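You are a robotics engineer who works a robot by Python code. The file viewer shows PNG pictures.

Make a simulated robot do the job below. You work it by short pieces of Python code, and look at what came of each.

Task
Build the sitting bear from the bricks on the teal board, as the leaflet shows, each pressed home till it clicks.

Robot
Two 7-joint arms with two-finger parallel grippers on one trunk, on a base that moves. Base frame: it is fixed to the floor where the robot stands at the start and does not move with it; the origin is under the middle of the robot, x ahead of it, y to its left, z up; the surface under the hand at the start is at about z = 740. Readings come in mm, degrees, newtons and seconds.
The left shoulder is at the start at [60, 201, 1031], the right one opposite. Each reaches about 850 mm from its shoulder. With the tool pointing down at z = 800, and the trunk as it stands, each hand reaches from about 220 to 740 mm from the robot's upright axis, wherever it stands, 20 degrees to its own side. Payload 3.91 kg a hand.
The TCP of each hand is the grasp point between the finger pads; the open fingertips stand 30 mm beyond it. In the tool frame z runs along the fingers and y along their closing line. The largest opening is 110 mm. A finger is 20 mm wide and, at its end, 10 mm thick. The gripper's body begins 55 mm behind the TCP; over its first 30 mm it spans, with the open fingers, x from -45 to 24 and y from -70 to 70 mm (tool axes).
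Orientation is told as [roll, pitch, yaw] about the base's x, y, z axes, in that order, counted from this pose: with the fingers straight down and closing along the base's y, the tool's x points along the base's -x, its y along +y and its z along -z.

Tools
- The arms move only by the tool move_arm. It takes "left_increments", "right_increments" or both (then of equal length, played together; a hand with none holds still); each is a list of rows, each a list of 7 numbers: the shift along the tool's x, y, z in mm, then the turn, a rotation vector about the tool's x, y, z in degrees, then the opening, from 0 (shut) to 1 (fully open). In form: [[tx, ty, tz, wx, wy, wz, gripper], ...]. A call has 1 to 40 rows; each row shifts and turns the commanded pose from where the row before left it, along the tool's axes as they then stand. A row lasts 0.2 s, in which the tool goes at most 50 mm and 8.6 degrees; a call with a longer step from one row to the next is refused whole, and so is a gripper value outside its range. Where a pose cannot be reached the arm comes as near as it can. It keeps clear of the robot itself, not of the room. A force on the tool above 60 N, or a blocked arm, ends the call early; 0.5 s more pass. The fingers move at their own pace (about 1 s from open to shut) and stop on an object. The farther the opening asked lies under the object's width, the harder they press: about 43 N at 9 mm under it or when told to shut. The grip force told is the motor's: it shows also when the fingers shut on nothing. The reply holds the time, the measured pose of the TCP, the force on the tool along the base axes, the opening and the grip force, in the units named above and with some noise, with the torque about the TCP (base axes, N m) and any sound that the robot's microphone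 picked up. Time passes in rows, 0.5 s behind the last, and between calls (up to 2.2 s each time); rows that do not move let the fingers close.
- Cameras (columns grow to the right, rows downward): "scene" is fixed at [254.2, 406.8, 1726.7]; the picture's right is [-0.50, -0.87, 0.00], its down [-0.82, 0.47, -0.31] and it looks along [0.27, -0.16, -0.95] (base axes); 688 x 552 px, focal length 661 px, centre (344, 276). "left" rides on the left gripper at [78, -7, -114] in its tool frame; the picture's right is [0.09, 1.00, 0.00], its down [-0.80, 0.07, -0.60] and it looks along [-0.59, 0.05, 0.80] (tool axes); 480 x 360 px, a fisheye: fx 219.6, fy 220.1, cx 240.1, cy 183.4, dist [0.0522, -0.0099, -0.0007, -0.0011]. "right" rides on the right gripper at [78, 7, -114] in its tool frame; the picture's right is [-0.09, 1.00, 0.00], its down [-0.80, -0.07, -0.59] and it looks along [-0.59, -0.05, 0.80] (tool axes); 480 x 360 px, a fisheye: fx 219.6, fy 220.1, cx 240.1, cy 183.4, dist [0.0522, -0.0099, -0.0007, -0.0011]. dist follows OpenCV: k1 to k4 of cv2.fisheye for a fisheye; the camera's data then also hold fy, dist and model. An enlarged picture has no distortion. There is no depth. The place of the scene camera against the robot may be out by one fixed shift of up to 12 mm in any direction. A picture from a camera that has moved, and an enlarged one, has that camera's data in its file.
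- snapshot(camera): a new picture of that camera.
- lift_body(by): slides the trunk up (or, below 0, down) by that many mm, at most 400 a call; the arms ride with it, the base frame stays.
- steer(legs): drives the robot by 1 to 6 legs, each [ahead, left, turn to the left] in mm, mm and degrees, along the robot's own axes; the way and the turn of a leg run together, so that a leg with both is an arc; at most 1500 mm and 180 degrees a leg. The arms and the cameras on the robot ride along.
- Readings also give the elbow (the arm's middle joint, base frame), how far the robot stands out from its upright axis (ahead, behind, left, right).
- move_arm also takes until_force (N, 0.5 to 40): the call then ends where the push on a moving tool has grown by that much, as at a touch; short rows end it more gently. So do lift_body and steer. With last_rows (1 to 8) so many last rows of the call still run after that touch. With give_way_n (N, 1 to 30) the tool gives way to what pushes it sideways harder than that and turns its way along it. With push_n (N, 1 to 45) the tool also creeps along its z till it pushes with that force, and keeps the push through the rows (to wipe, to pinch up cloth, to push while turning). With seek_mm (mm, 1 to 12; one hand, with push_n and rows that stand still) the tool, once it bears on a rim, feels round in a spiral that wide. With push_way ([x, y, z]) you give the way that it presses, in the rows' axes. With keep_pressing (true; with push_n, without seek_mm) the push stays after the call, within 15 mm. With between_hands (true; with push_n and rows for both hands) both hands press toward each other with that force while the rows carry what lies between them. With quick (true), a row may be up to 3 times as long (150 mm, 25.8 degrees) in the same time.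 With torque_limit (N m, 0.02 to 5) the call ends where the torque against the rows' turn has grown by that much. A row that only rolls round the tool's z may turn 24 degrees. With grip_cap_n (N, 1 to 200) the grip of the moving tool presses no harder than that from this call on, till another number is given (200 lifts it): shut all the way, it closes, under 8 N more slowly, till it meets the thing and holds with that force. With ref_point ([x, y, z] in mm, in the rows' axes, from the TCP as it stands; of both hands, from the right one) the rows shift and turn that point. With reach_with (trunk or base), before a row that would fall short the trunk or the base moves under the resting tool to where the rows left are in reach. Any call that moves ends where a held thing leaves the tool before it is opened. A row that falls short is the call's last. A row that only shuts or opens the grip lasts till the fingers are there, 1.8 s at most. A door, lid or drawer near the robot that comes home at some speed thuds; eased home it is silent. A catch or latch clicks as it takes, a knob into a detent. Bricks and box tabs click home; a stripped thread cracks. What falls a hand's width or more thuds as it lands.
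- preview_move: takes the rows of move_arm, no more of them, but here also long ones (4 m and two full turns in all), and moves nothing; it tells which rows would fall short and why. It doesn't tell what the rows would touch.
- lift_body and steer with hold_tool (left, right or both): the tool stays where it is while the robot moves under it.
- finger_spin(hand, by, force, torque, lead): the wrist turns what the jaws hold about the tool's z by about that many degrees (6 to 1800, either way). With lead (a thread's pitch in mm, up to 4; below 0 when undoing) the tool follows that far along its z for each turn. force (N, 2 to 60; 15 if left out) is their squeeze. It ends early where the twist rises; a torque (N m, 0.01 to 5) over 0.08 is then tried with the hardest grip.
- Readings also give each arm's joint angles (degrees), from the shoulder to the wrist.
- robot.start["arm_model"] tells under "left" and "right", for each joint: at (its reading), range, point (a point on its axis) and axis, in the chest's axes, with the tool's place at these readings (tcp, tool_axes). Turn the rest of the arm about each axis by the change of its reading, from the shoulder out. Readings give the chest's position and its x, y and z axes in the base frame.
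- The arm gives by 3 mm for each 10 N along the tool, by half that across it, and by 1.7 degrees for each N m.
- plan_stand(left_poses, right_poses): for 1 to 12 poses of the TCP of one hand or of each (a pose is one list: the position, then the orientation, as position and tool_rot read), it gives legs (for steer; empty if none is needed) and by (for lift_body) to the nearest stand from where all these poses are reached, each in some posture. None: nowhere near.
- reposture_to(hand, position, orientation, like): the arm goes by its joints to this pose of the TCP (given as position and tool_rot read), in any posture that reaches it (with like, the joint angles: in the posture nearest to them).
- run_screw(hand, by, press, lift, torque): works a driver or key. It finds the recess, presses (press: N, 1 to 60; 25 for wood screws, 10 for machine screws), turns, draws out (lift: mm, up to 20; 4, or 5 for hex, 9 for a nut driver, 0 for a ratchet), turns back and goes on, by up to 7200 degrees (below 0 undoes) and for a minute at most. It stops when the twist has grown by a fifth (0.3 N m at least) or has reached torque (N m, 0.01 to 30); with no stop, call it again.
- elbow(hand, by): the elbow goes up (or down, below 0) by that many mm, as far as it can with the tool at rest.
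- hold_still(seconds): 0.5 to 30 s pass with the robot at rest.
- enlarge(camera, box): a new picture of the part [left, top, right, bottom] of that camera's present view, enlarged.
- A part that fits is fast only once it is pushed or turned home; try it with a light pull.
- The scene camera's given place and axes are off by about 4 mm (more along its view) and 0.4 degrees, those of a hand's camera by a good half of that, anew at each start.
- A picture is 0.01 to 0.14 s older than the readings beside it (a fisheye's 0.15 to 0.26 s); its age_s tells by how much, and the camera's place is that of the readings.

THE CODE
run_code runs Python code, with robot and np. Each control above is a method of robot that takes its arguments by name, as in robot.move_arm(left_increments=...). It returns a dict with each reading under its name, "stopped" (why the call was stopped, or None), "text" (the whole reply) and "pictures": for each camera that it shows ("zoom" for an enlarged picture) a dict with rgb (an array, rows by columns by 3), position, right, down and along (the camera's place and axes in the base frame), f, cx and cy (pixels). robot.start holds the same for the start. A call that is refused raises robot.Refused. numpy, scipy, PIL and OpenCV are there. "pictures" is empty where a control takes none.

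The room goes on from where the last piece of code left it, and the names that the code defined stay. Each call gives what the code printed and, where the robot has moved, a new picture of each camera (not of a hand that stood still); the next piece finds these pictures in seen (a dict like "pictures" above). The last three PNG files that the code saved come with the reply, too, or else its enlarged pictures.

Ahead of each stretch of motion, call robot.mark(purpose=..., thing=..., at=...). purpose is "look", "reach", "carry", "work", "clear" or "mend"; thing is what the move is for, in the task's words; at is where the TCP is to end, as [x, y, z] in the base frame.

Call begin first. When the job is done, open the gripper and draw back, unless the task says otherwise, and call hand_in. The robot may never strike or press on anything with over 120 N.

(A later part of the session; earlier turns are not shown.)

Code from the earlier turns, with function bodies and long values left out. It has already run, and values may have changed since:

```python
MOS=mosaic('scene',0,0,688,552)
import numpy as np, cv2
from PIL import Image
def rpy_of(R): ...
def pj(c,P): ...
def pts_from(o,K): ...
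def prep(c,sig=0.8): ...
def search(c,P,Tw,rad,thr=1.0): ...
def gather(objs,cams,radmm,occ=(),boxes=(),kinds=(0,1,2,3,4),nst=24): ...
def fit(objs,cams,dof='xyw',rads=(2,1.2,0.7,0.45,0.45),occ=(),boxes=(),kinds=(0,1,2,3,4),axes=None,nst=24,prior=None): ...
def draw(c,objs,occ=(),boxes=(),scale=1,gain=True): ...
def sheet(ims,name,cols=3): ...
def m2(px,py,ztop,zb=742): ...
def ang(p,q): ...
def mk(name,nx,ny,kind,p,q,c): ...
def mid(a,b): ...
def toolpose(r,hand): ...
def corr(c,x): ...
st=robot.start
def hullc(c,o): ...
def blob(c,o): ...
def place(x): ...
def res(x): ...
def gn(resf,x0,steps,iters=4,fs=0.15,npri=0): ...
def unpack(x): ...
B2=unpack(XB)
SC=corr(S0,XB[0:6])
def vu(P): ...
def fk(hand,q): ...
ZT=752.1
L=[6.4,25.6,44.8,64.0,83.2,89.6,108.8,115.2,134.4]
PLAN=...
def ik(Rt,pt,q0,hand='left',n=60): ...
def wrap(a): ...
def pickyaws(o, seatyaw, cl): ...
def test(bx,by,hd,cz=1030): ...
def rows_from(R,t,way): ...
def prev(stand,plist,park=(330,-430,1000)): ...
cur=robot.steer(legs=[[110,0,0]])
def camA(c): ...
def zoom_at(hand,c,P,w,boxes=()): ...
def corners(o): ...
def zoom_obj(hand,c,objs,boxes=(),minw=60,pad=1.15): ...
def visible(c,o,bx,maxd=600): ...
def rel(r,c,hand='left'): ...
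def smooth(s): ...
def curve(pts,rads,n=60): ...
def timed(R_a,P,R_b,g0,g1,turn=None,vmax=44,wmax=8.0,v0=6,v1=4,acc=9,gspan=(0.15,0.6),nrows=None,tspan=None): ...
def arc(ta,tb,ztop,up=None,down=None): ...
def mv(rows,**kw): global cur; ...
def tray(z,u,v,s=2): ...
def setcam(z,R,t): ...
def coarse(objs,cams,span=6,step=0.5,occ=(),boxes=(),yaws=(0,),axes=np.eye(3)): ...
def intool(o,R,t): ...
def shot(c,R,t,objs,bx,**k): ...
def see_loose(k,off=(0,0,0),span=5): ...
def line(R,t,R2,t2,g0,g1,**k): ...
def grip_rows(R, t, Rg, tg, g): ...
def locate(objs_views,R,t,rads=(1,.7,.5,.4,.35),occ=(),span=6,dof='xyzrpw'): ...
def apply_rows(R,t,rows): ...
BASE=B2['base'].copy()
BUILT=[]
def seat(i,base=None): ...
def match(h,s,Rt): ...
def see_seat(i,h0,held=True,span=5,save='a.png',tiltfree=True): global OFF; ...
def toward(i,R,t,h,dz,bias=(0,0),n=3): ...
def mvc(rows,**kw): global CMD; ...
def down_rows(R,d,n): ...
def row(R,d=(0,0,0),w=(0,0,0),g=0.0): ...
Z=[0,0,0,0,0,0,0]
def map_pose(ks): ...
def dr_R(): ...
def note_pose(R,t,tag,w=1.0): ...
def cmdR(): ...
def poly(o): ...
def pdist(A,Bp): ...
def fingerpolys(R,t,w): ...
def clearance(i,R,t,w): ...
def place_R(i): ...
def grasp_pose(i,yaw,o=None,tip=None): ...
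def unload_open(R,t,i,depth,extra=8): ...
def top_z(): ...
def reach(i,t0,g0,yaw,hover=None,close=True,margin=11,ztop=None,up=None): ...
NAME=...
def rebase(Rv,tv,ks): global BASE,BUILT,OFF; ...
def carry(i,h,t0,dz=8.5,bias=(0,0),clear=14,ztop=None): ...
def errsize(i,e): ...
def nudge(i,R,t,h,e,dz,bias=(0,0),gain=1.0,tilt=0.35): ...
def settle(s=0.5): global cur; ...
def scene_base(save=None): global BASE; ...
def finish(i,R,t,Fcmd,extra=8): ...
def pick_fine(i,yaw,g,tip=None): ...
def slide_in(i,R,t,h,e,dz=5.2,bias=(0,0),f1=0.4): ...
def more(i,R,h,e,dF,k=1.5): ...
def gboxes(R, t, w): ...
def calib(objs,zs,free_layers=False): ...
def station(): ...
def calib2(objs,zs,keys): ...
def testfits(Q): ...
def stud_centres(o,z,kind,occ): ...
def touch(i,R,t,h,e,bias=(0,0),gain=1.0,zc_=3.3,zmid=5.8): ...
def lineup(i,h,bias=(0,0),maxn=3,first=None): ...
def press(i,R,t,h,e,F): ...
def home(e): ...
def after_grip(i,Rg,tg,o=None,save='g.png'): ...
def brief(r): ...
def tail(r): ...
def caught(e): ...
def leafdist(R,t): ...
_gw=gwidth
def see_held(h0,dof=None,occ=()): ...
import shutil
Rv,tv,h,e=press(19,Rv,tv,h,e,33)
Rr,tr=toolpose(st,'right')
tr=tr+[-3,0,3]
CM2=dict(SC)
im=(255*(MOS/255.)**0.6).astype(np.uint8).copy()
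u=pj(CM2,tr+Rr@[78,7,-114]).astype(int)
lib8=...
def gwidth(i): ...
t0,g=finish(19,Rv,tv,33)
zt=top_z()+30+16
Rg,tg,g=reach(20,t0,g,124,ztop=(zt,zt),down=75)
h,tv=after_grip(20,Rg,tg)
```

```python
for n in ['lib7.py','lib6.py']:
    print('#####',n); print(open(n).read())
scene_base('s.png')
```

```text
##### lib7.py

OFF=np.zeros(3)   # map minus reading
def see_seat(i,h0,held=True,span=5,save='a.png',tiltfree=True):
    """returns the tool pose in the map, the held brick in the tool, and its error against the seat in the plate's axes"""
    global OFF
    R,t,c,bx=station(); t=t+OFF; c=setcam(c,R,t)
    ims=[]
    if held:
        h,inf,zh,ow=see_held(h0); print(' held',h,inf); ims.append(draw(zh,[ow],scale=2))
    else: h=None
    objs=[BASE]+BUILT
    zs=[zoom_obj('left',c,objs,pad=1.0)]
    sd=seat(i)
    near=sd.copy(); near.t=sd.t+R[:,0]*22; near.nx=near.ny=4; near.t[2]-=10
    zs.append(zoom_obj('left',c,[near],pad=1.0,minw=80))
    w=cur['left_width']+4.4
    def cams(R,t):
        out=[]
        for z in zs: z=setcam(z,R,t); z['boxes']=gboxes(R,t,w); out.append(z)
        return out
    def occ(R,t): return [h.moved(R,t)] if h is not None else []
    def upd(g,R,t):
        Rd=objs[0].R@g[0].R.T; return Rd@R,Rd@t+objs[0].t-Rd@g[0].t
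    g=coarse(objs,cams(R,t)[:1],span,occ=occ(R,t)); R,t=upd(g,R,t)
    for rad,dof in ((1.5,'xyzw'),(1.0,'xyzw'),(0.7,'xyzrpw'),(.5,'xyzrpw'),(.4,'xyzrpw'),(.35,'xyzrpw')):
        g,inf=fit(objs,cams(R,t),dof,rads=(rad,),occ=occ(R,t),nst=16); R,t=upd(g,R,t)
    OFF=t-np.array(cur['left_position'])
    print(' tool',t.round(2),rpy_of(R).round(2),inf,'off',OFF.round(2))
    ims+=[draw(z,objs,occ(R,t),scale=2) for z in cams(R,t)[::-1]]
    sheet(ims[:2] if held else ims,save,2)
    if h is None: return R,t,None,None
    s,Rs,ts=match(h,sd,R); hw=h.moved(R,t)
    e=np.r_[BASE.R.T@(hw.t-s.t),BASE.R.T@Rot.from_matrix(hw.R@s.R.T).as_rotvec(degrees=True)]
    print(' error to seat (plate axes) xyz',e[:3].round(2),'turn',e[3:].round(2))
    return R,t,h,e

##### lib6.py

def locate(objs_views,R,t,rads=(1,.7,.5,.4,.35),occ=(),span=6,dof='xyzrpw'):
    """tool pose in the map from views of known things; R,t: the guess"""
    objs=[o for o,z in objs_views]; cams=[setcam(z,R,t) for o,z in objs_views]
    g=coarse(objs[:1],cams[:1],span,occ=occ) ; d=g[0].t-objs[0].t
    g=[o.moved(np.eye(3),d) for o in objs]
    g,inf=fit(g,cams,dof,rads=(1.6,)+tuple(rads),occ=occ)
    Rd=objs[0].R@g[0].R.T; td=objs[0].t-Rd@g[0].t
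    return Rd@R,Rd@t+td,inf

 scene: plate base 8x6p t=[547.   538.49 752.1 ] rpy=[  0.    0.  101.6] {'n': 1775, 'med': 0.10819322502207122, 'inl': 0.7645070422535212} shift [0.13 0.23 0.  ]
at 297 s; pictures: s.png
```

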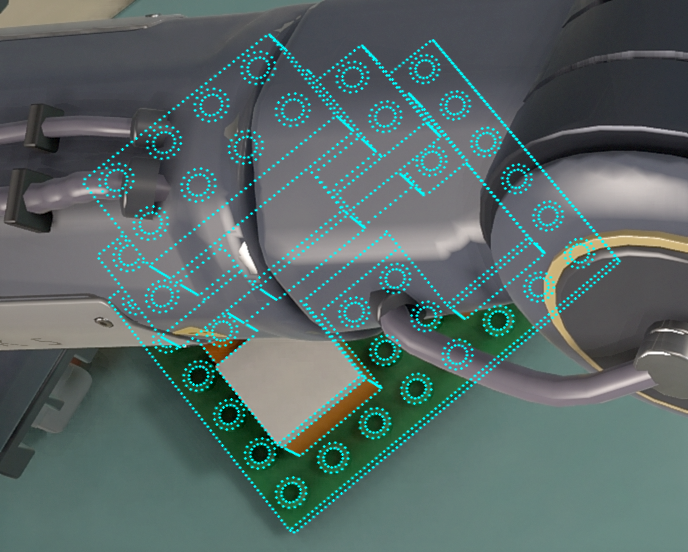

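```python
src=open('lib9.py').read(); print(src[:src.index('def errsize')])
import re
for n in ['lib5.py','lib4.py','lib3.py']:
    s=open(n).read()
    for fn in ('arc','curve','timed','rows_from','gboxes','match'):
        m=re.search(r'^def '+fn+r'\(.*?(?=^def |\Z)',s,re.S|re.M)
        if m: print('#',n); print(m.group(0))
print(seat(20),seat(21),top_z())
```

```text
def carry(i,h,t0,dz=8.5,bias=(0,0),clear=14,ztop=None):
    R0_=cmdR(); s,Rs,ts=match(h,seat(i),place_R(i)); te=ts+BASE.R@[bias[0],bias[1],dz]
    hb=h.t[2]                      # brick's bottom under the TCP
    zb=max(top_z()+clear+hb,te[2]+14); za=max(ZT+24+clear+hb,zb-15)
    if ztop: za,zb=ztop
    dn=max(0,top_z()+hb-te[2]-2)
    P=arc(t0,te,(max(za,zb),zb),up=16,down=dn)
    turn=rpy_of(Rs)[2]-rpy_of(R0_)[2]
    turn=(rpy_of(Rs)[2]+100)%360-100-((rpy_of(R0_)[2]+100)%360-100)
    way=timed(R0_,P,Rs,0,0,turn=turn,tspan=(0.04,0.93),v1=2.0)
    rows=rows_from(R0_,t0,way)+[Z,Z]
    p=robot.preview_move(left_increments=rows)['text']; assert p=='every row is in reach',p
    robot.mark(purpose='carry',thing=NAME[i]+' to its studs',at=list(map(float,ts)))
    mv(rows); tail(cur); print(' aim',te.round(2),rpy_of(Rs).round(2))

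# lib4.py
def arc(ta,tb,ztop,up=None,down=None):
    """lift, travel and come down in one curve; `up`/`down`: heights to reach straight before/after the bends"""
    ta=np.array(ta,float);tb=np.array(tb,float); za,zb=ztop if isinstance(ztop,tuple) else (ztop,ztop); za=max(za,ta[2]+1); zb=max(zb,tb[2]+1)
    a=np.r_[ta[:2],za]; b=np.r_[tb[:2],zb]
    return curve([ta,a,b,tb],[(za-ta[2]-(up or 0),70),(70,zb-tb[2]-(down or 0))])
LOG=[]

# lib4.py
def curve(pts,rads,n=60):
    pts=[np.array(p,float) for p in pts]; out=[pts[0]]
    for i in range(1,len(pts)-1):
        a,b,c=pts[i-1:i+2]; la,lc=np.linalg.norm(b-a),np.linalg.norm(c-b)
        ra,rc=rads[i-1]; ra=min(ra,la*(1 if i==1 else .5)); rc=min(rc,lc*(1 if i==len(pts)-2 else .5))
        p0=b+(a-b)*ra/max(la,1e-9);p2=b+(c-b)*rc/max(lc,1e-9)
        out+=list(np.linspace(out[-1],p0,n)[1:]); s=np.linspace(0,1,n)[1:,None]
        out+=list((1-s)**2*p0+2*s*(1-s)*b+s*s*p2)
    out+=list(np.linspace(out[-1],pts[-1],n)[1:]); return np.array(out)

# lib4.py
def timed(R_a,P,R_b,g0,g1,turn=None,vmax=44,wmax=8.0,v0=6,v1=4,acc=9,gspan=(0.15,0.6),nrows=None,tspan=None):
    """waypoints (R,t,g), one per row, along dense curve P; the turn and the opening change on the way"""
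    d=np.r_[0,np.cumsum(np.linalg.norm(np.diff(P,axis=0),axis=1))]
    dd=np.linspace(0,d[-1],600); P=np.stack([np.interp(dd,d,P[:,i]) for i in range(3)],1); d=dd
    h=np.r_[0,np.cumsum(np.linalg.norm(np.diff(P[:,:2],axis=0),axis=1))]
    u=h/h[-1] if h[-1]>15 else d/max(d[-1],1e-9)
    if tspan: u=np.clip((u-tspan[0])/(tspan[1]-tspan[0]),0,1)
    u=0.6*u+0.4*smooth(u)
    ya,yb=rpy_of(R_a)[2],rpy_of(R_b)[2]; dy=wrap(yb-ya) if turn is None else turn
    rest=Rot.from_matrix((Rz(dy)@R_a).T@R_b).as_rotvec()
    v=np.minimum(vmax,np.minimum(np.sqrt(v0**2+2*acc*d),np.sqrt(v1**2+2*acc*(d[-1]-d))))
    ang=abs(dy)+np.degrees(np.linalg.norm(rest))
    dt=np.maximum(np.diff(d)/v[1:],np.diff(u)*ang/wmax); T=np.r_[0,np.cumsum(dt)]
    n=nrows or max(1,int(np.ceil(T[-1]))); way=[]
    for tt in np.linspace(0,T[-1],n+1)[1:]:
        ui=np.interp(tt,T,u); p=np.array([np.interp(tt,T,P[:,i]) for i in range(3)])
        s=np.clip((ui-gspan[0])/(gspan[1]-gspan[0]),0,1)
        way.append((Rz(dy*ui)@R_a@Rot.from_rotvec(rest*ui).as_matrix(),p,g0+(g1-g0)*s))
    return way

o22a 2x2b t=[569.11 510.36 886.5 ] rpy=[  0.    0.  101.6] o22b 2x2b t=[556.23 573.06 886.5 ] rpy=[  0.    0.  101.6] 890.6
at 297 s; pictures: none, as the robot has not moved
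```

```python
def boxpts(x,y,z,n=7):
    X,Y,Zz=np.meshgrid(np.linspace(*x,n),np.linspace(*y,n),np.linspace(*z,n)); P=np.stack([X,Y,Zz],-1).reshape(-1,3)
    return P
def toolpts(w):
    return dict(fingers=np.r_[boxpts((-10,10),(w/2,w/2+13),(-55,30)),boxpts((-10,10),(-w/2-13,-w/2),(-55,30))],
                body=boxpts((-45,24),(-70,70),(-85,-55),11),cam=boxpts((24,100),(-32,20),(-135,-92),9))
def dist_built(P,objs):
    best=(1e9,None)
    for o in objs:
        Q=(P-o.t)@o.R; hh=o.h+(4.1 if o.kind!='t' else 0)
        d=np.maximum(np.abs(Q-[0,0,hh/2])-[o.a,o.b,hh/2],0); m=np.linalg.norm(d,axis=1).min()
        if m<best[0]: best=(round(m,1),o.name)
    return best
def path_clear(way,h,objs,wfun=None):
    for R,t,g in way:
        w=wfun(g) if wfun else 31.5
        out={k:dist_built(P@R.T+t,objs) for k,P in toolpts(w).items()}
        if h is not None:
            o=h.moved(R,t); out['held']=dist_built(boxpts((-o.a,o.a),(-o.b,o.b),(0,o.h))@o.R.T+o.t,objs)
        print(t.round(0),round(rpy_of(R)[2]),out)
def carry2(i,h,t0,dz=9.5,bias=(0,0),up=100,zt=947,go=False):
    R0_=cmdR(); s,Rs,ts=match(h,seat(i),place_R(i)); te=ts+BASE.R@[bias[0],bias[1],dz]
    P=arc(t0,te,(zt,zt),up=up,down=0)
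    turn=(rpy_of(Rs)[2]+100)%360-100-((rpy_of(R0_)[2]+100)%360-100)
    way=timed(R0_,P,Rs,0,0,turn=turn,tspan=(0.04,0.93),v1=2.0)
    rows=rows_from(R0_,t0,way)+[Z,Z]
    p=robot.preview_move(left_increments=rows)['text']; assert p=='every row is in reach',p
    if not go:
        path_clear(way,h,BUILT); print(len(rows)); return
    robot.mark(purpose='carry',thing=NAME[i]+' to its studs',at=list(map(float,ts)))
    mv(rows); tail(cur); print(' aim',te.round(2),rpy_of(Rs).round(2))
carry2(20,h,tv,bias=(2.5,1.5),up=105,zt=950)
```

```text
[574. 646. 799.] 124 {'fingers': (np.float64(32.1), 'o24a'), 'body': (np.float64(17.6), 'o23b'), 'cam': (np.float64(21.7), 'o24c'), 'held': (np.float64(28.1), 'o24a')}
[574. 646. 817.] 124 {'fingers': (np.float64(32.1), 'o23b'), 'body': (np.float64(21.1), 'o24c'), 'cam': (np.float64(29.0), 'o24c'), 'held': (np.float64(28.1), 'o24a')}
[574. 646. 844.] 124 {'fingers': (np.float64(32.1), 'o23b'), 'body': (np.float64(22.7), 'o24c'), 'cam': (np.float64(50.2), 'o24c'), 'held': (np.float64(28.1), 'o23b')}
[574. 646. 878.] 124 {'fingers': (np.float64(33.3), 'o23b'), 'body': (np.float64(47.4), 'o24c'), 'cam': (np.float64(82.3), 'o24c'), 'held': (np.float64(28.2), 'o23b')}
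[574. 642. 918.] 124 {'fingers': (np.float64(44.5), 'o24c'), 'body': (np.float64(84.8), 'o24c'), 'cam': (np.float64(121.4), 'o24c'), 'held': (np.float64(39.6), 'o24c')}
[572. 613. 946.] 119 {'fingers': (np.float64(31.3), 'o24c'), 'body': (np.float64(110.4), 'o24c'), 'cam': (np.float64(147.3), 'o24c'), 'held': (np.float64(21.1), 'o24c')}
[570. 580. 950.] 112 {'fingers': (np.float64(29.8), 'o24c'), 'body': (np.float64(114.8), 'o24c'), 'cam': (np.float64(151.8), 'o24c'), 'held': (np.float64(22.5), 'o24c')}
[568. 551. 949.] 106 {'fingers': (np.float64(28.5), 'o24c'), 'body': (np.float64(113.4), 'o24c'), 'cam': (np.float64(150.4), 'o24c'), 'held': (np.float64(21.1), 'o24c')}
[567. 530. 945.] 102 {'fingers': (np.float64(24.4), 'o24c'), 'body': (np.float64(109.4), 'o24c'), 'cam': (np.float64(146.4), 'o24c'), 'held': (np.float64(17.2), 'o24c')}
[566. 520. 938.] 102 {'fingers': (np.float64(17.6), 'o24c'), 'body': (np.float64(102.6), 'o24c'), 'cam': (np.float64(140.3), 'o24c'), 'held': (np.float64(10.4), 'o24c')}
[566. 518. 933.] 102 {'fingers': (np.float64(13.0), 'o24c'), 'body': (np.float64(98.0), 'o24c'), 'cam': (np.float64(135.9), 'o24c'), 'held': (np.float64(5.8), 'o24c')}
13
at 297 s; pictures: scene
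```

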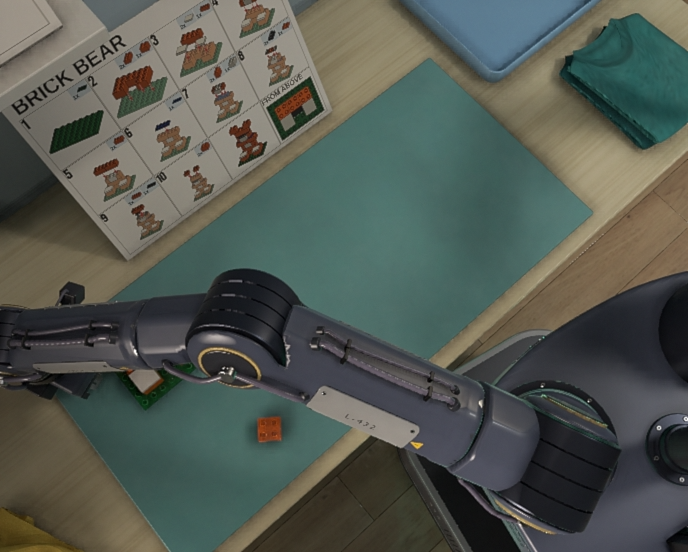

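```python
from PIL import Image
ims=[]
for box in ([165,130,235,210],[218,100,288,180],[262,70,332,150]):
    r=robot.enlarge(camera='scene',box=box); ims.append(r['pictures']['zoom']['rgb'])
H=min(i.shape[0] for i in ims)
Image.fromarray(np.concatenate([i[:H] for i in ims],1)).save('leaf.png'); print([i.shape for i in ims])
for p in PLAN: print(p)
```

```text
[(552, 688, 3), (552, 688, 3), (552, 688, 3)]
('o24a', 32, 0, 6.4, 90, 'y', (0, 0))
('o22c', 0, -16, 6.4, 0, 'y', (0, 0))
('o24b', -32, 0, 6.4, 90, 'y', (0, 0))
('wta', 32, 16, 25.6, 0, 'x', (0, 0))
('wtb', -32, 16, 25.6, 0, 'x', (0, 0))
('o24d', 0, -16, 25.6, 0, 'y', (0, 0))
('o12b', 24, -16, 44.8, 90, 'y', (0, 0))
('w22', 0, -16, 44.8, 0, 'y', (0, 0))
('o12a', -24, -16, 44.8, 90, 'y', (-3.6, 0))
('o23b', 24, -16, 64.0, 0, 'y', (-6, 0))
('o23a', -24, -16, 64.0, 0, 'y', (6, 0))
('blue', 0, -16, 83.2, 0, 'y', (0, 0))
('o12c', 24, -16, 89.6, 90, 'y', (0, 0))
('w23', 0, -8, 89.6, 90, 'y', (0, 0))
('o12d', -24, -16, 89.6, 90, 'y', (-4.2, 0))
('k12b', 24, -16, 108.8, 90, 'y', (3.6, 0))
('op22', 0, -16, 108.8, 0, 'y', (0, 0))
('k12a', -24, -16, 108.8, 90, 'y', (-3.6, 0))
('kt', 0, 8, 108.8, 0, 'x', (0, 3.8))
('o24c', 0, -16, 115.2, 0, 'y', (0, 0))
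('o22a', -32, -16, 134.4, 0, 'y', (6, 0))
('o22b', 32, -16, 134.4, 0, 'y', (-6, 0))
at 297 s; pictures: none, as the robot has not moved
```

View /workdir/runs/start0/leaf.png

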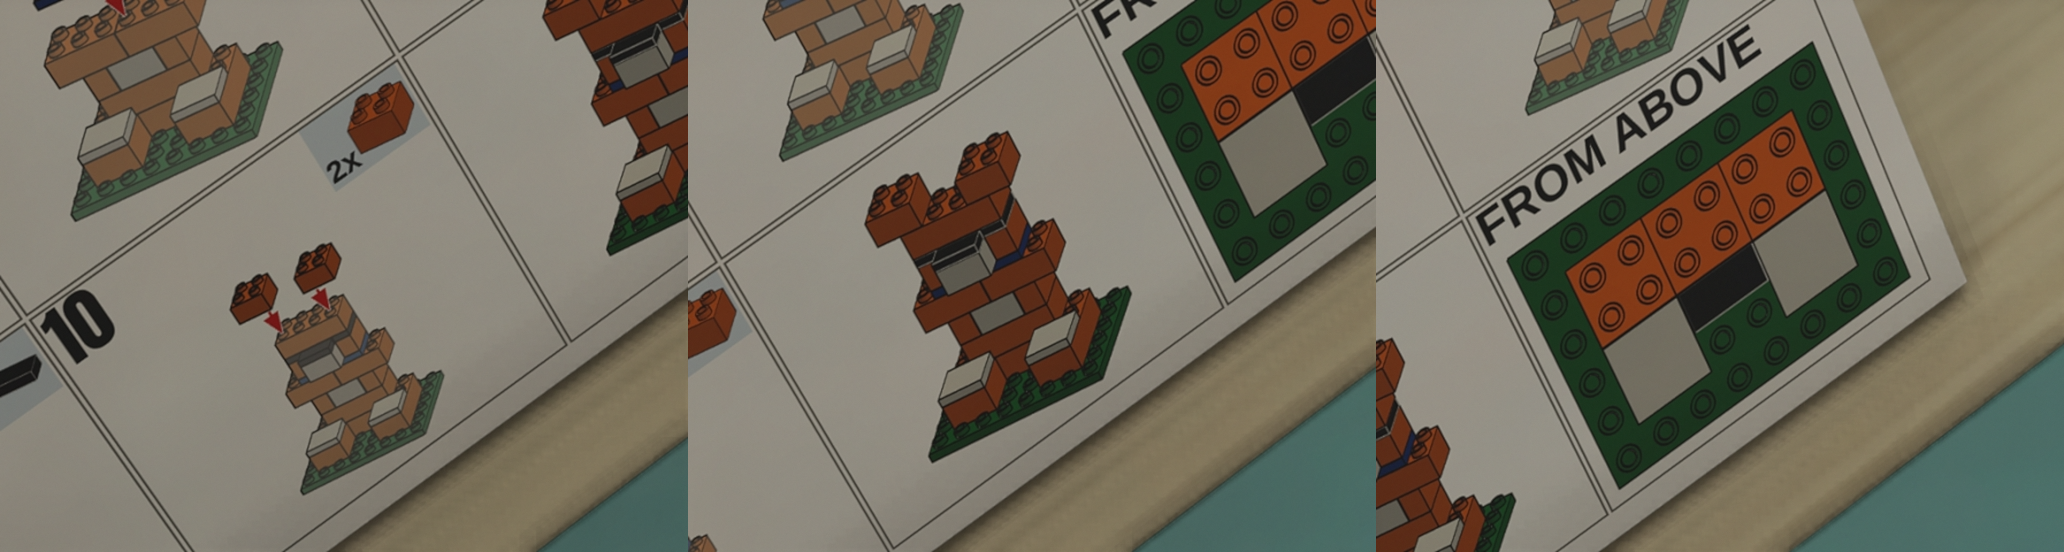

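```python
carry2(20,h,tv,bias=(2.5,1.5),up=105,zt=950,go=True)
first=see_seat(20,h)
```

```text
300.1 pos [569.8, 518.6, 930.3] rot [0.2, 0.4, 101.7] F [-0.01, -0.23, 0.03] w 30.2 q [6, 38, -47, 73, 14, 65, 55] 
 aim [565.96 518.42 933.28] [  0.23  -0.08 101.87]
 held o22a 2x2b t=[ 6.06 -0.1  37.3 ] rpy=[-179.71    0.1     0.27] {'n': 1036, 'med': 0.033800720353068914, 'inl': 0.972972972972973}
 tool [565.47 518.55 932.6 ] [  0.17   0.06 101.75] {'n': 3093, 'med': 0.07837912974924446, 'inl': 0.8842547688328484} off [-4.33 -0.05  2.3 ]
 error to seat (plate axes) xyz [2.65 1.91 8.81] turn [-0.12  0.16 -0.13]
at 300 s; pictures: scene, left, a.png
```

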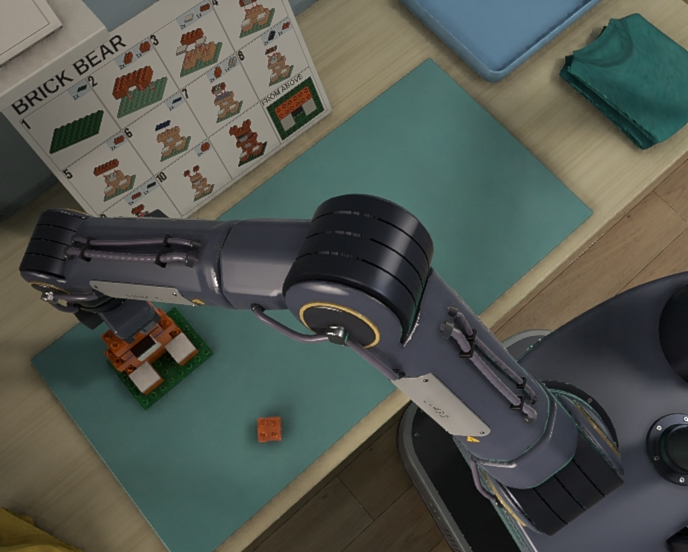

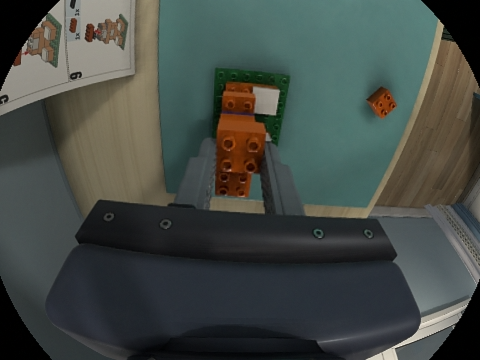

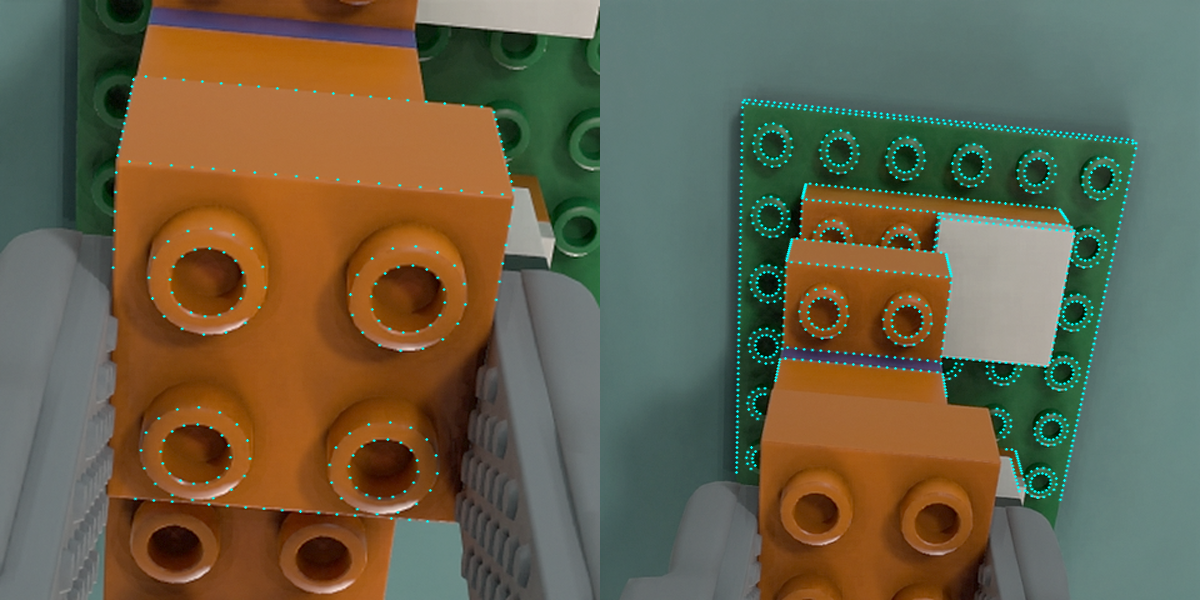

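```python
Rv,tv,h,e=lineup(20,first[2],first=first)
```

```text
301.4 pos [571.9, 517.6, 924.6] rot [0.2, 0.4, 101.7] F [-0.16, -0.15, 0.74] w 30.2 q [6, 39, -46, 73, 14, 64, 55] 
 held o22a 2x2b t=[ 6.08 -0.1  37.28] rpy=[-179.72    0.12    0.27] {'n': 1035, 'med': 0.03295748253015038, 'inl': 0.9739130434782609}
 tool [568.24 517.04 928.  ] [  0.14   0.1  101.71] {'n': 2994, 'med': 0.07976786099666752, 'inl': 0.8787575150300602} off [-3.66 -0.56  3.4 ]
 error to seat (plate axes) xyz [ 0.57 -0.51  4.23] turn [-0.14  0.21 -0.17]
302.5 pos [571.5, 517.1, 924.2] rot [0.2, 0.3, 101.7] F [-0.43, 0.13, 1.12] w 30.2 q [6, 39, -46, 73, 14, 64, 55] 
 held o22a 2x2b t=[ 6.08 -0.09 37.29] rpy=[-179.72    0.13    0.27] {'n': 1036, 'med': 0.03351511846609807, 'inl': 0.972007722007722}
 tool [567.87 516.23 927.25] [ -0.02   0.04 101.69] {'n': 2974, 'med': 0.07616015039017443, 'inl': 0.8816408876933423} off [-3.63 -0.87  3.05]
 error to seat (plate axes) xyz [-0.11 -0.08  3.47] turn [-0.29  0.17 -0.18]
 caught [-0.43, 0.13, 1.12]
at 303 s; pictures: scene, left, a.png
```

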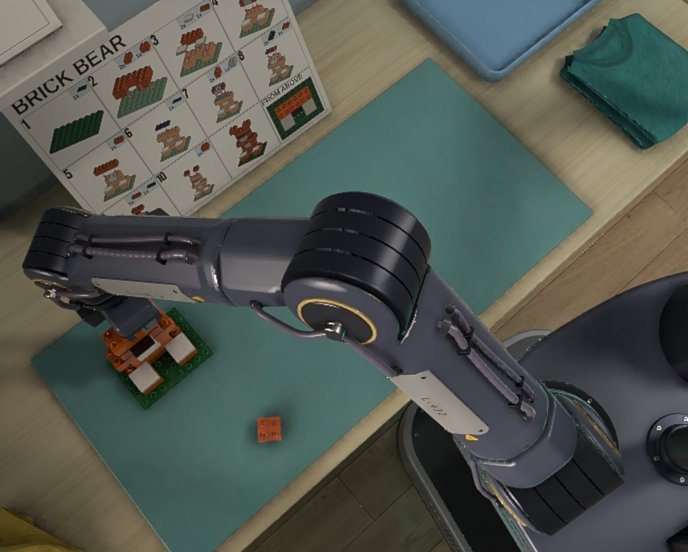

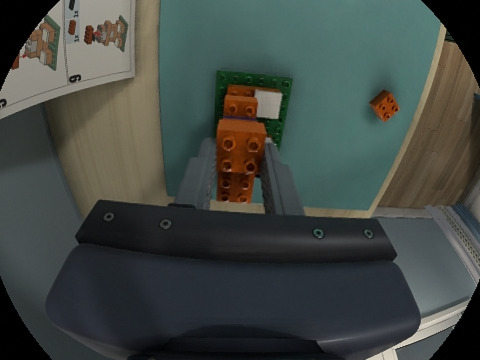

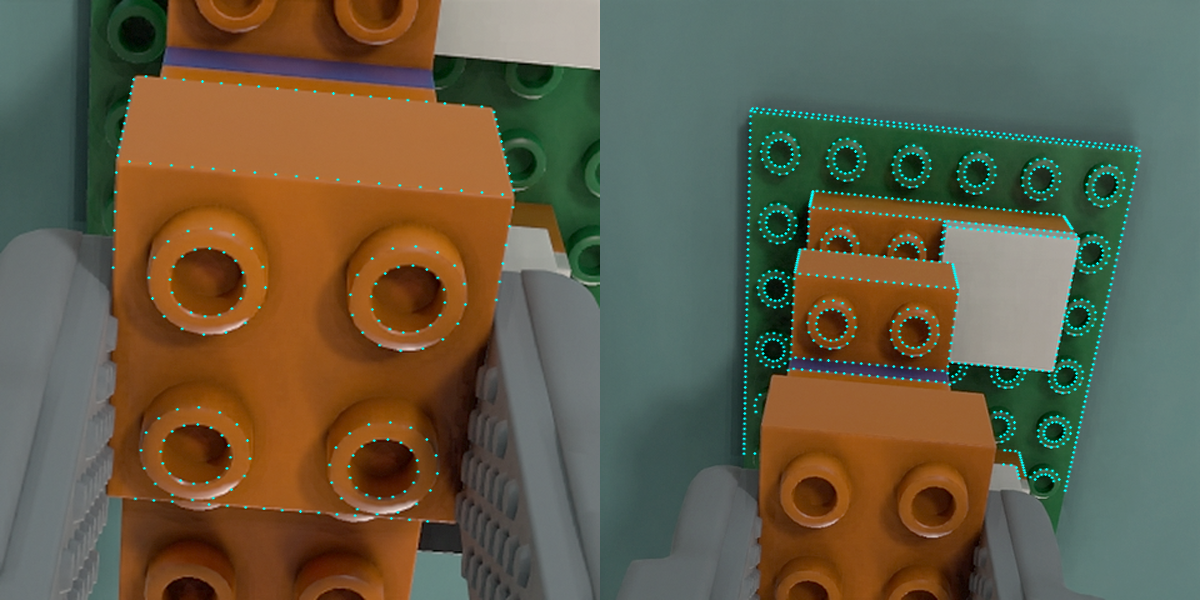

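```python
Rv,tv,h,e=press(20,Rv,tv,h,e,15); print(home(e))
```

```text
303.8 pos [571.0, 515.9, 920.9] rot [0.2, -0.1, 101.9] F [-0.12, 1.68, 15.38] w 30.2 q [6, 39, -46, 74, 14, 63, 55] 
  >> heard: click
 held o22a 2x2b t=[ 6.13 -0.11 37.21] rpy=[-179.7     0.16    0.3 ] {'n': 1037, 'med': 0.039232198535152675, 'inl': 0.9315332690453231}
 tool [567.95 515.93 923.94] [  0.01  -0.22 101.73] {'n': 2945, 'med': 0.07778026882719162, 'inl': 0.8848896434634974} off [-3.05  0.03  3.04]
 error to seat (plate axes) xyz [-0.3  -0.11  0.21] turn [-0.29 -0.06 -0.17]
True
at 304 s; pictures: scene, left, a.png
```

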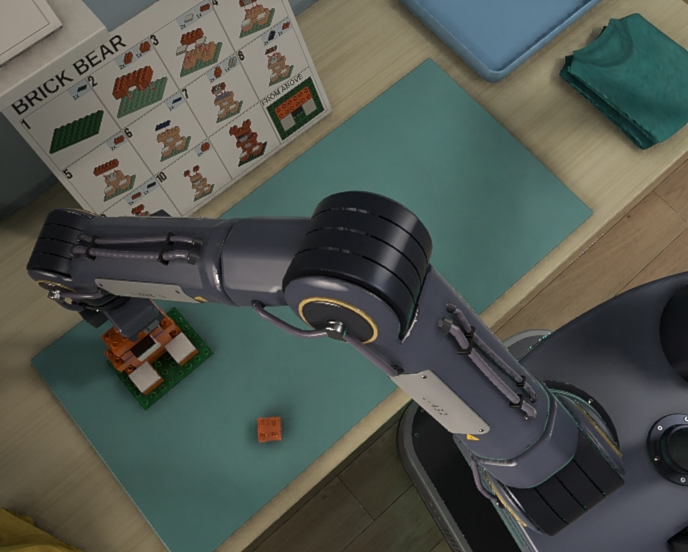

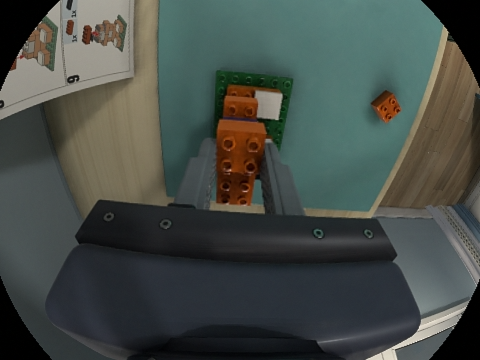

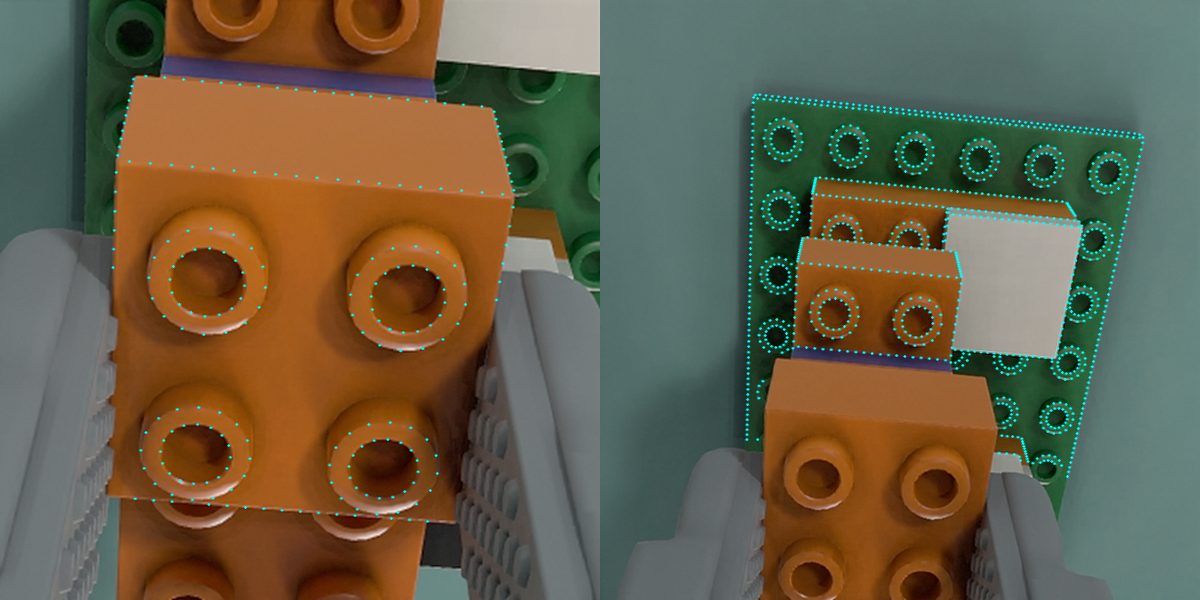

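```python
def reach_plan(i,t0,g0,yaw,objs,margin=11):
    R0_=cmdR(); Rg,tg,y_=grasp_pose(i,yaw); w=gwidth(i)+margin; g=w/110
    tz=max(o.t[2]+o.h+4.5 for o in objs)
    za=tz+30+18; zb=max(ZT+24+30+22,tg[2]+15)
    P=arc(t0,tg,(max(za,zb),zb),up=tz+30-t0[2]-4,down=16)
    way=timed(R0_,P,Rg,g0,g,turn=y_-rpy_of(R0_)[2],tspan=(0.03,0.95),v1=3)
    path_clear(way,None,objs,lambda g:g*110); print(y_,tg)
reach_plan(21,tv,39.5/110,65,BUILT+[seat(20)])
print(B2['o22b'])
```

```text
[568. 516. 934.] 102 {'fingers': (np.float64(3.8), 'o22a'), 'body': (np.float64(80.0), 'o22a'), 'cam': (np.float64(117.0), 'o22a')}
[556. 511. 944.] 101 {'fingers': (np.float64(4.1), 'o22a'), 'body': (np.float64(89.1), 'o22a'), 'cam': (np.float64(126.2), 'o22a')}
[532. 502. 933.] 97 {'fingers': (np.float64(0.0), 'o22a'), 'body': (np.float64(78.8), 'o22a'), 'cam': (np.float64(116.4), 'o22a')}
[503. 491. 915.] 91 {'fingers': (np.float64(18.7), 'o22a'), 'body': (np.float64(60.5), 'o22a'), 'cam': (np.float64(102.7), 'o22a')}
[470. 479. 894.] 83 {'fingers': (np.float64(45.5), 'w23'), 'body': (np.float64(40.0), 'o22a'), 'cam': (np.float64(103.7), 'o22a')}
[438. 467. 873.] 75 {'fingers': (np.float64(79.9), 'w23'), 'body': (np.float64(42.7), 'o22a'), 'cam': (np.float64(122.4), 'o22a')}
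[406. 455. 851.] 69 {'fingers': (np.float64(97.7), 'wtb'), 'body': (np.float64(72.0), 'o22a'), 'cam': (np.float64(151.4), 'o22a')}
[383. 446. 831.] 65 {'fingers': (np.float64(117.5), 'wtb'), 'body': (np.float64(95.3), 'kt'), 'cam': (np.float64(175.5), 'o22a')}
[371. 442. 811.] 65 {'fingers': (np.float64(129.5), 'wtb'), 'body': (np.float64(106.0), 'kt'), 'cam': (np.float64(188.2), 'kt')}
[370. 442. 796.] 65 {'fingers': (np.float64(130.3), 'wtb'), 'body': (np.float64(105.0), 'wtb'), 'cam': (np.float64(186.6), 'kt')}
[370. 442. 790.] 65 {'fingers': (np.float64(130.3), 'o24b'), 'body': (np.float64(100.9), 'wtb'), 'cam': (np.float64(186.0), 'kt')}
64.5255713363951 [369.74679036 441.58274608 789.62401578]
o22b 2x2b t=[372.33 447.   752.12] rpy=[   0.      0.   -115.47]
at 304 s; pictures: none, as the robot has not moved
```

```python
def reach2(i,t0,g0,yaw,objs,margin=11,go=False):
    R0_=cmdR(); Rg,tg,y_=grasp_pose(i,yaw); w=gwidth(i)+margin; g=w/110
    a=np.r_[t0[:2],962]; m=np.r_[t0[:2]+0.5*(tg[:2]-t0[:2]),962]; b=np.r_[tg[:2],870]
    P=curve([t0,a,m,b,tg],[(20,30),(55,70),(70,60)])
    way=timed(R0_,P,Rg,g0,g,turn=y_-rpy_of(R0_)[2],tspan=(0.03,0.95),v1=3)
    rows=rows_from(R0_,t0,way)+[[0,0,0,0,0,0,g],[0,0,0,0,0,0,0.]]
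    p=robot.preview_move(left_increments=rows)['text']; assert p=='every row is in reach',p
    if not go:
        path_clear(way,None,objs,lambda g:g*110); print(y_,tg,len(rows)); return
    robot.mark(purpose='reach',thing=NAME[i],at=list(map(float,tg)))
    mv(rows); tail(cur); return Rg,tg,g
reach2(21,tv,39.5/110,65,BUILT+[seat(20)])
# is the last ear where the map has it?
z=zoom_obj('scene',seen['scene'],[B2['o22b']],pad=2.0) if False else None
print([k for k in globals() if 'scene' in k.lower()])
```

```text
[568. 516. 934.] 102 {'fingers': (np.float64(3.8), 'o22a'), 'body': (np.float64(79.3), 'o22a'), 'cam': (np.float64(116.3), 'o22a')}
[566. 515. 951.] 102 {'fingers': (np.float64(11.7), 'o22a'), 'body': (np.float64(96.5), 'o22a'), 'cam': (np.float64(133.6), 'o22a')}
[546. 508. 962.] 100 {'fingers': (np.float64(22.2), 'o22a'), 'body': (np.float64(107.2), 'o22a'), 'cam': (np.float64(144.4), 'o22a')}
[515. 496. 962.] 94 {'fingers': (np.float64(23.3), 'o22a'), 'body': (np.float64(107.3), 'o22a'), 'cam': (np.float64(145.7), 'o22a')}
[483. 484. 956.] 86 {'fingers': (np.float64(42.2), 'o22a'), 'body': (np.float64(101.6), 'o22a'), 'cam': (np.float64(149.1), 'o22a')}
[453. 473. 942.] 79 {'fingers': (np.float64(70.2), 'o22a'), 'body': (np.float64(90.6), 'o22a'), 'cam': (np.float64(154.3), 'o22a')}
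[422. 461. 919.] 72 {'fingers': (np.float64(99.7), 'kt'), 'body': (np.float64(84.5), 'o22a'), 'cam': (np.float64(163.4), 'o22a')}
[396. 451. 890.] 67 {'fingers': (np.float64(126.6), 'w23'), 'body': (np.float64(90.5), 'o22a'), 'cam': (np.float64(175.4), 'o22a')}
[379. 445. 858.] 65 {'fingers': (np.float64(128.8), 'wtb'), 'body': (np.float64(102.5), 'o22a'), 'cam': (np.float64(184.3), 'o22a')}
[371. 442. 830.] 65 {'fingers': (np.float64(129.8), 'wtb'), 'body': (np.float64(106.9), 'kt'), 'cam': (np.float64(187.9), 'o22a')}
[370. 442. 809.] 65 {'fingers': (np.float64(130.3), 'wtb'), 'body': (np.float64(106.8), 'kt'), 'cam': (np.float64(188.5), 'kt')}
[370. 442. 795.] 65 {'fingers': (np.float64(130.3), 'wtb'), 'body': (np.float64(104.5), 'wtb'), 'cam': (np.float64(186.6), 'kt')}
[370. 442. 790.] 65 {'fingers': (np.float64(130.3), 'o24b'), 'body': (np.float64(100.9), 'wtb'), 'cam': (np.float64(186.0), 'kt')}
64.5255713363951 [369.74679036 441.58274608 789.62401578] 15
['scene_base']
at 304 s; pictures: scene
```

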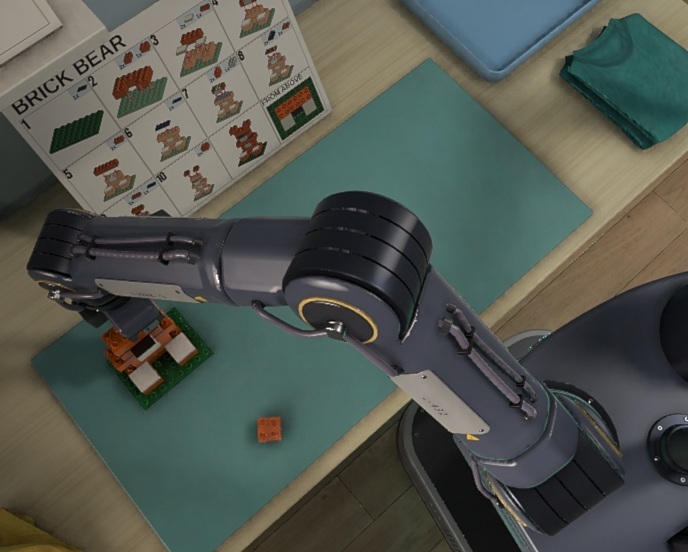

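```python
t0,g=finish(20,Rv,tv,15)
Rg,tg,g=reach2(21,t0,g,65,BUILT,go=True)
scene_base('s.png'); h,tv=after_grip(21,Rg,tg)
```

```text
304.9 pos [572.0, 516.0, 920.2] rot [0.2, -0.1, 101.7] F [0.1, -0.3, 0.2] w 39.4 q [6, 39, -46, 74, 14, 63, 55] 
308.9 pos [371.7, 442.6, 785.7] rot [0.0, 0.0, 64.4] F [-0.18, -0.04, 0.39] w 30.3 q [22, 29, -34, 122, 9, 18, 7] 
 scene: plate base 8x6p t=[547.14 538.42 752.1 ] rpy=[  0.    0.  101.7] {'n': 3342, 'med': 0.1316019730979563, 'inl': 0.7199281867145422} shift [ 0.14 -0.07  0.  ]
 held o22b 2x2b t=[-6.13 -0.06 36.2 ] rpy=[-179.96    0.09    0.07] {'n': 932, 'med': 0.029381084444044657, 'inl': 0.9517167381974249}
 tool [369.04 441.78 788.32] aim [369.75 441.58 789.62] reading+off [368.7 442.6 788.7] rot [ 0.    0.   64.52]
at 309 s; pictures: scene, left, s.png, g.png
```

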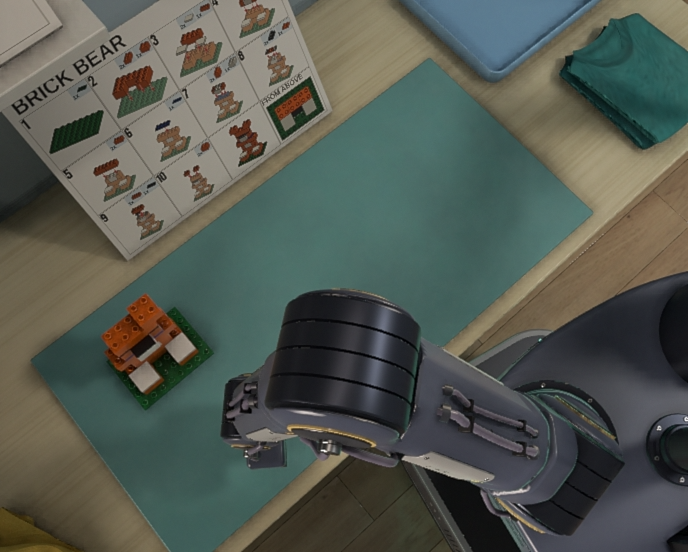

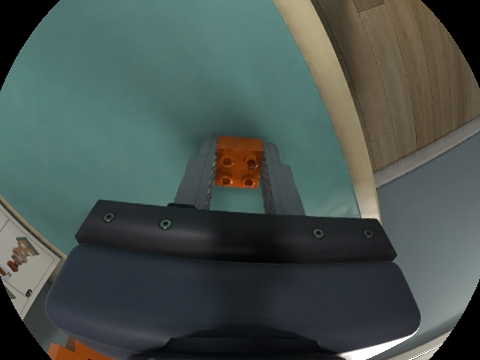

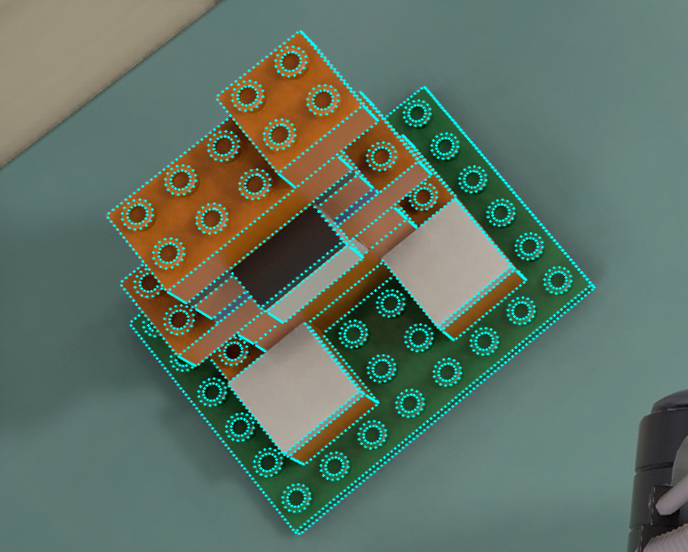

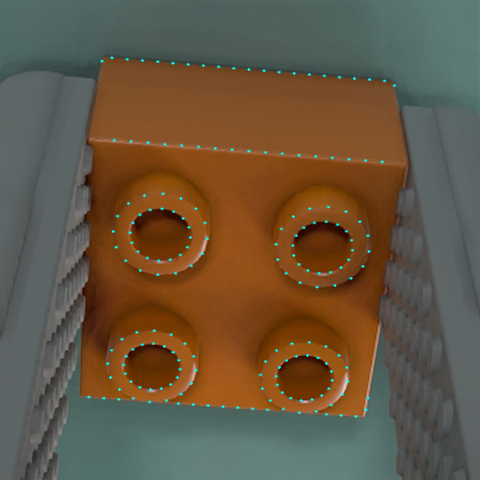

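```python
carry2(21,h,tv,bias=(-1.5,2.5),up=30,zt=958)
```

```text
[369. 442. 799.] 65 {'fingers': (np.float64(134.8), 'o24b'), 'body': (np.float64(107.3), 'kt'), 'cam': (np.float64(187.5), 'kt'), 'held': (np.float64(136.5), 'wtb')}
[369. 442. 819.] 65 {'fingers': (np.float64(134.9), 'wtb'), 'body': (np.float64(107.5), 'kt'), 'cam': (np.float64(189.8), 'o22a'), 'held': (np.float64(136.5), 'wtb')}
[370. 442. 848.] 65 {'fingers': (np.float64(138.2), 'wtb'), 'body': (np.float64(111.8), 'o22a'), 'cam': (np.float64(191.3), 'o22a'), 'held': (np.float64(138.5), 'wtb')}
[374. 445. 885.] 65 {'fingers': (np.float64(147.9), 'wtb'), 'body': (np.float64(111.6), 'o22a'), 'cam': (np.float64(196.4), 'o22a'), 'held': (np.float64(146.7), 'wtb')}
[385. 452. 926.] 66 {'fingers': (np.float64(141.7), 'kt'), 'body': (np.float64(118.1), 'o22a'), 'cam': (np.float64(201.7), 'o22a'), 'held': (np.float64(139.5), 'kt')}
[411. 470. 955.] 71 {'fingers': (np.float64(118.3), 'o22a'), 'body': (np.float64(119.1), 'o22a'), 'cam': (np.float64(192.8), 'o22a'), 'held': (np.float64(119.1), 'kt')}
[443. 491. 958.] 79 {'fingers': (np.float64(83.2), 'o22a'), 'body': (np.float64(107.8), 'o22a'), 'cam': (np.float64(168.1), 'o22a'), 'held': (np.float64(89.4), 'o22a')}
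[473. 510. 958.] 87 {'fingers': (np.float64(52.0), 'o22a'), 'body': (np.float64(103.8), 'o22a'), 'cam': (np.float64(150.5), 'o22a'), 'held': (np.float64(62.3), 'o22a')}
[504. 531. 958.] 95 {'fingers': (np.float64(25.3), 'o22a'), 'body': (np.float64(103.4), 'o22a'), 'cam': (np.float64(141.3), 'o22a'), 'held': (np.float64(32.7), 'o22a')}
[530. 548. 955.] 100 {'fingers': (np.float64(24.1), 'o22a'), 'body': (np.float64(100.6), 'o22a'), 'cam': (np.float64(137.5), 'o22a'), 'held': (np.float64(21.4), 'o22a')}
[548. 560. 947.] 102 {'fingers': (np.float64(27.2), 'o24c'), 'body': (np.float64(93.9), 'o22a'), 'cam': (np.float64(129.9), 'o22a'), 'held': (np.float64(21.1), 'o24c')}
[555. 565. 937.] 102 {'fingers': (np.float64(16.8), 'o24c'), 'body': (np.float64(84.2), 'o22a'), 'cam': (np.float64(119.5), 'o22a'), 'held': (np.float64(10.6), 'o24c')}
[555. 565. 932.] 102 {'fingers': (np.float64(12.0), 'o24c'), 'body': (np.float64(79.5), 'o22a'), 'cam': (np.float64(114.7), 'o22a'), 'held': (np.float64(5.8), 'o24c')}
15
at 309 s; pictures: scene
```

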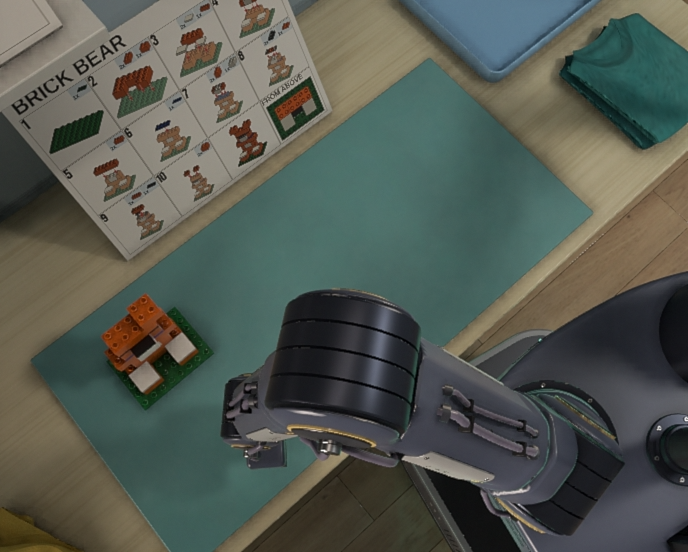

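```python
carry2(21,h,tv,bias=(-1.5,2.5),up=30,zt=958,go=True)
first=see_seat(21,h)
```

```text
312.0 pos [559.5, 565.1, 930.2] rot [0.0, -0.1, 101.6] F [0.4, -0.01, -0.17] w 30.3 q [13, 40, -46, 67, 15, 67, 50] 
 aim [555.4  564.96 932.19] [  0.04  -0.09 101.77]
 held o22b 2x2b t=[-6.17 -0.07 36.22] rpy=[-179.97    0.13    0.1 ] {'n': 934, 'med': 0.031035885582055747, 'inl': 0.9721627408993576}
 tool [556.7  564.24 932.29] [  0.05  -0.24 101.85] {'n': 2416, 'med': 0.07421045856229042, 'inl': 0.8174668874172185} off [-2.8  -0.86  2.09]
 error to seat (plate axes) xyz [-2.33  1.38  9.59] turn [ 0.02 -0.12  0.06]
at 312 s; pictures: scene, left, a.png
```

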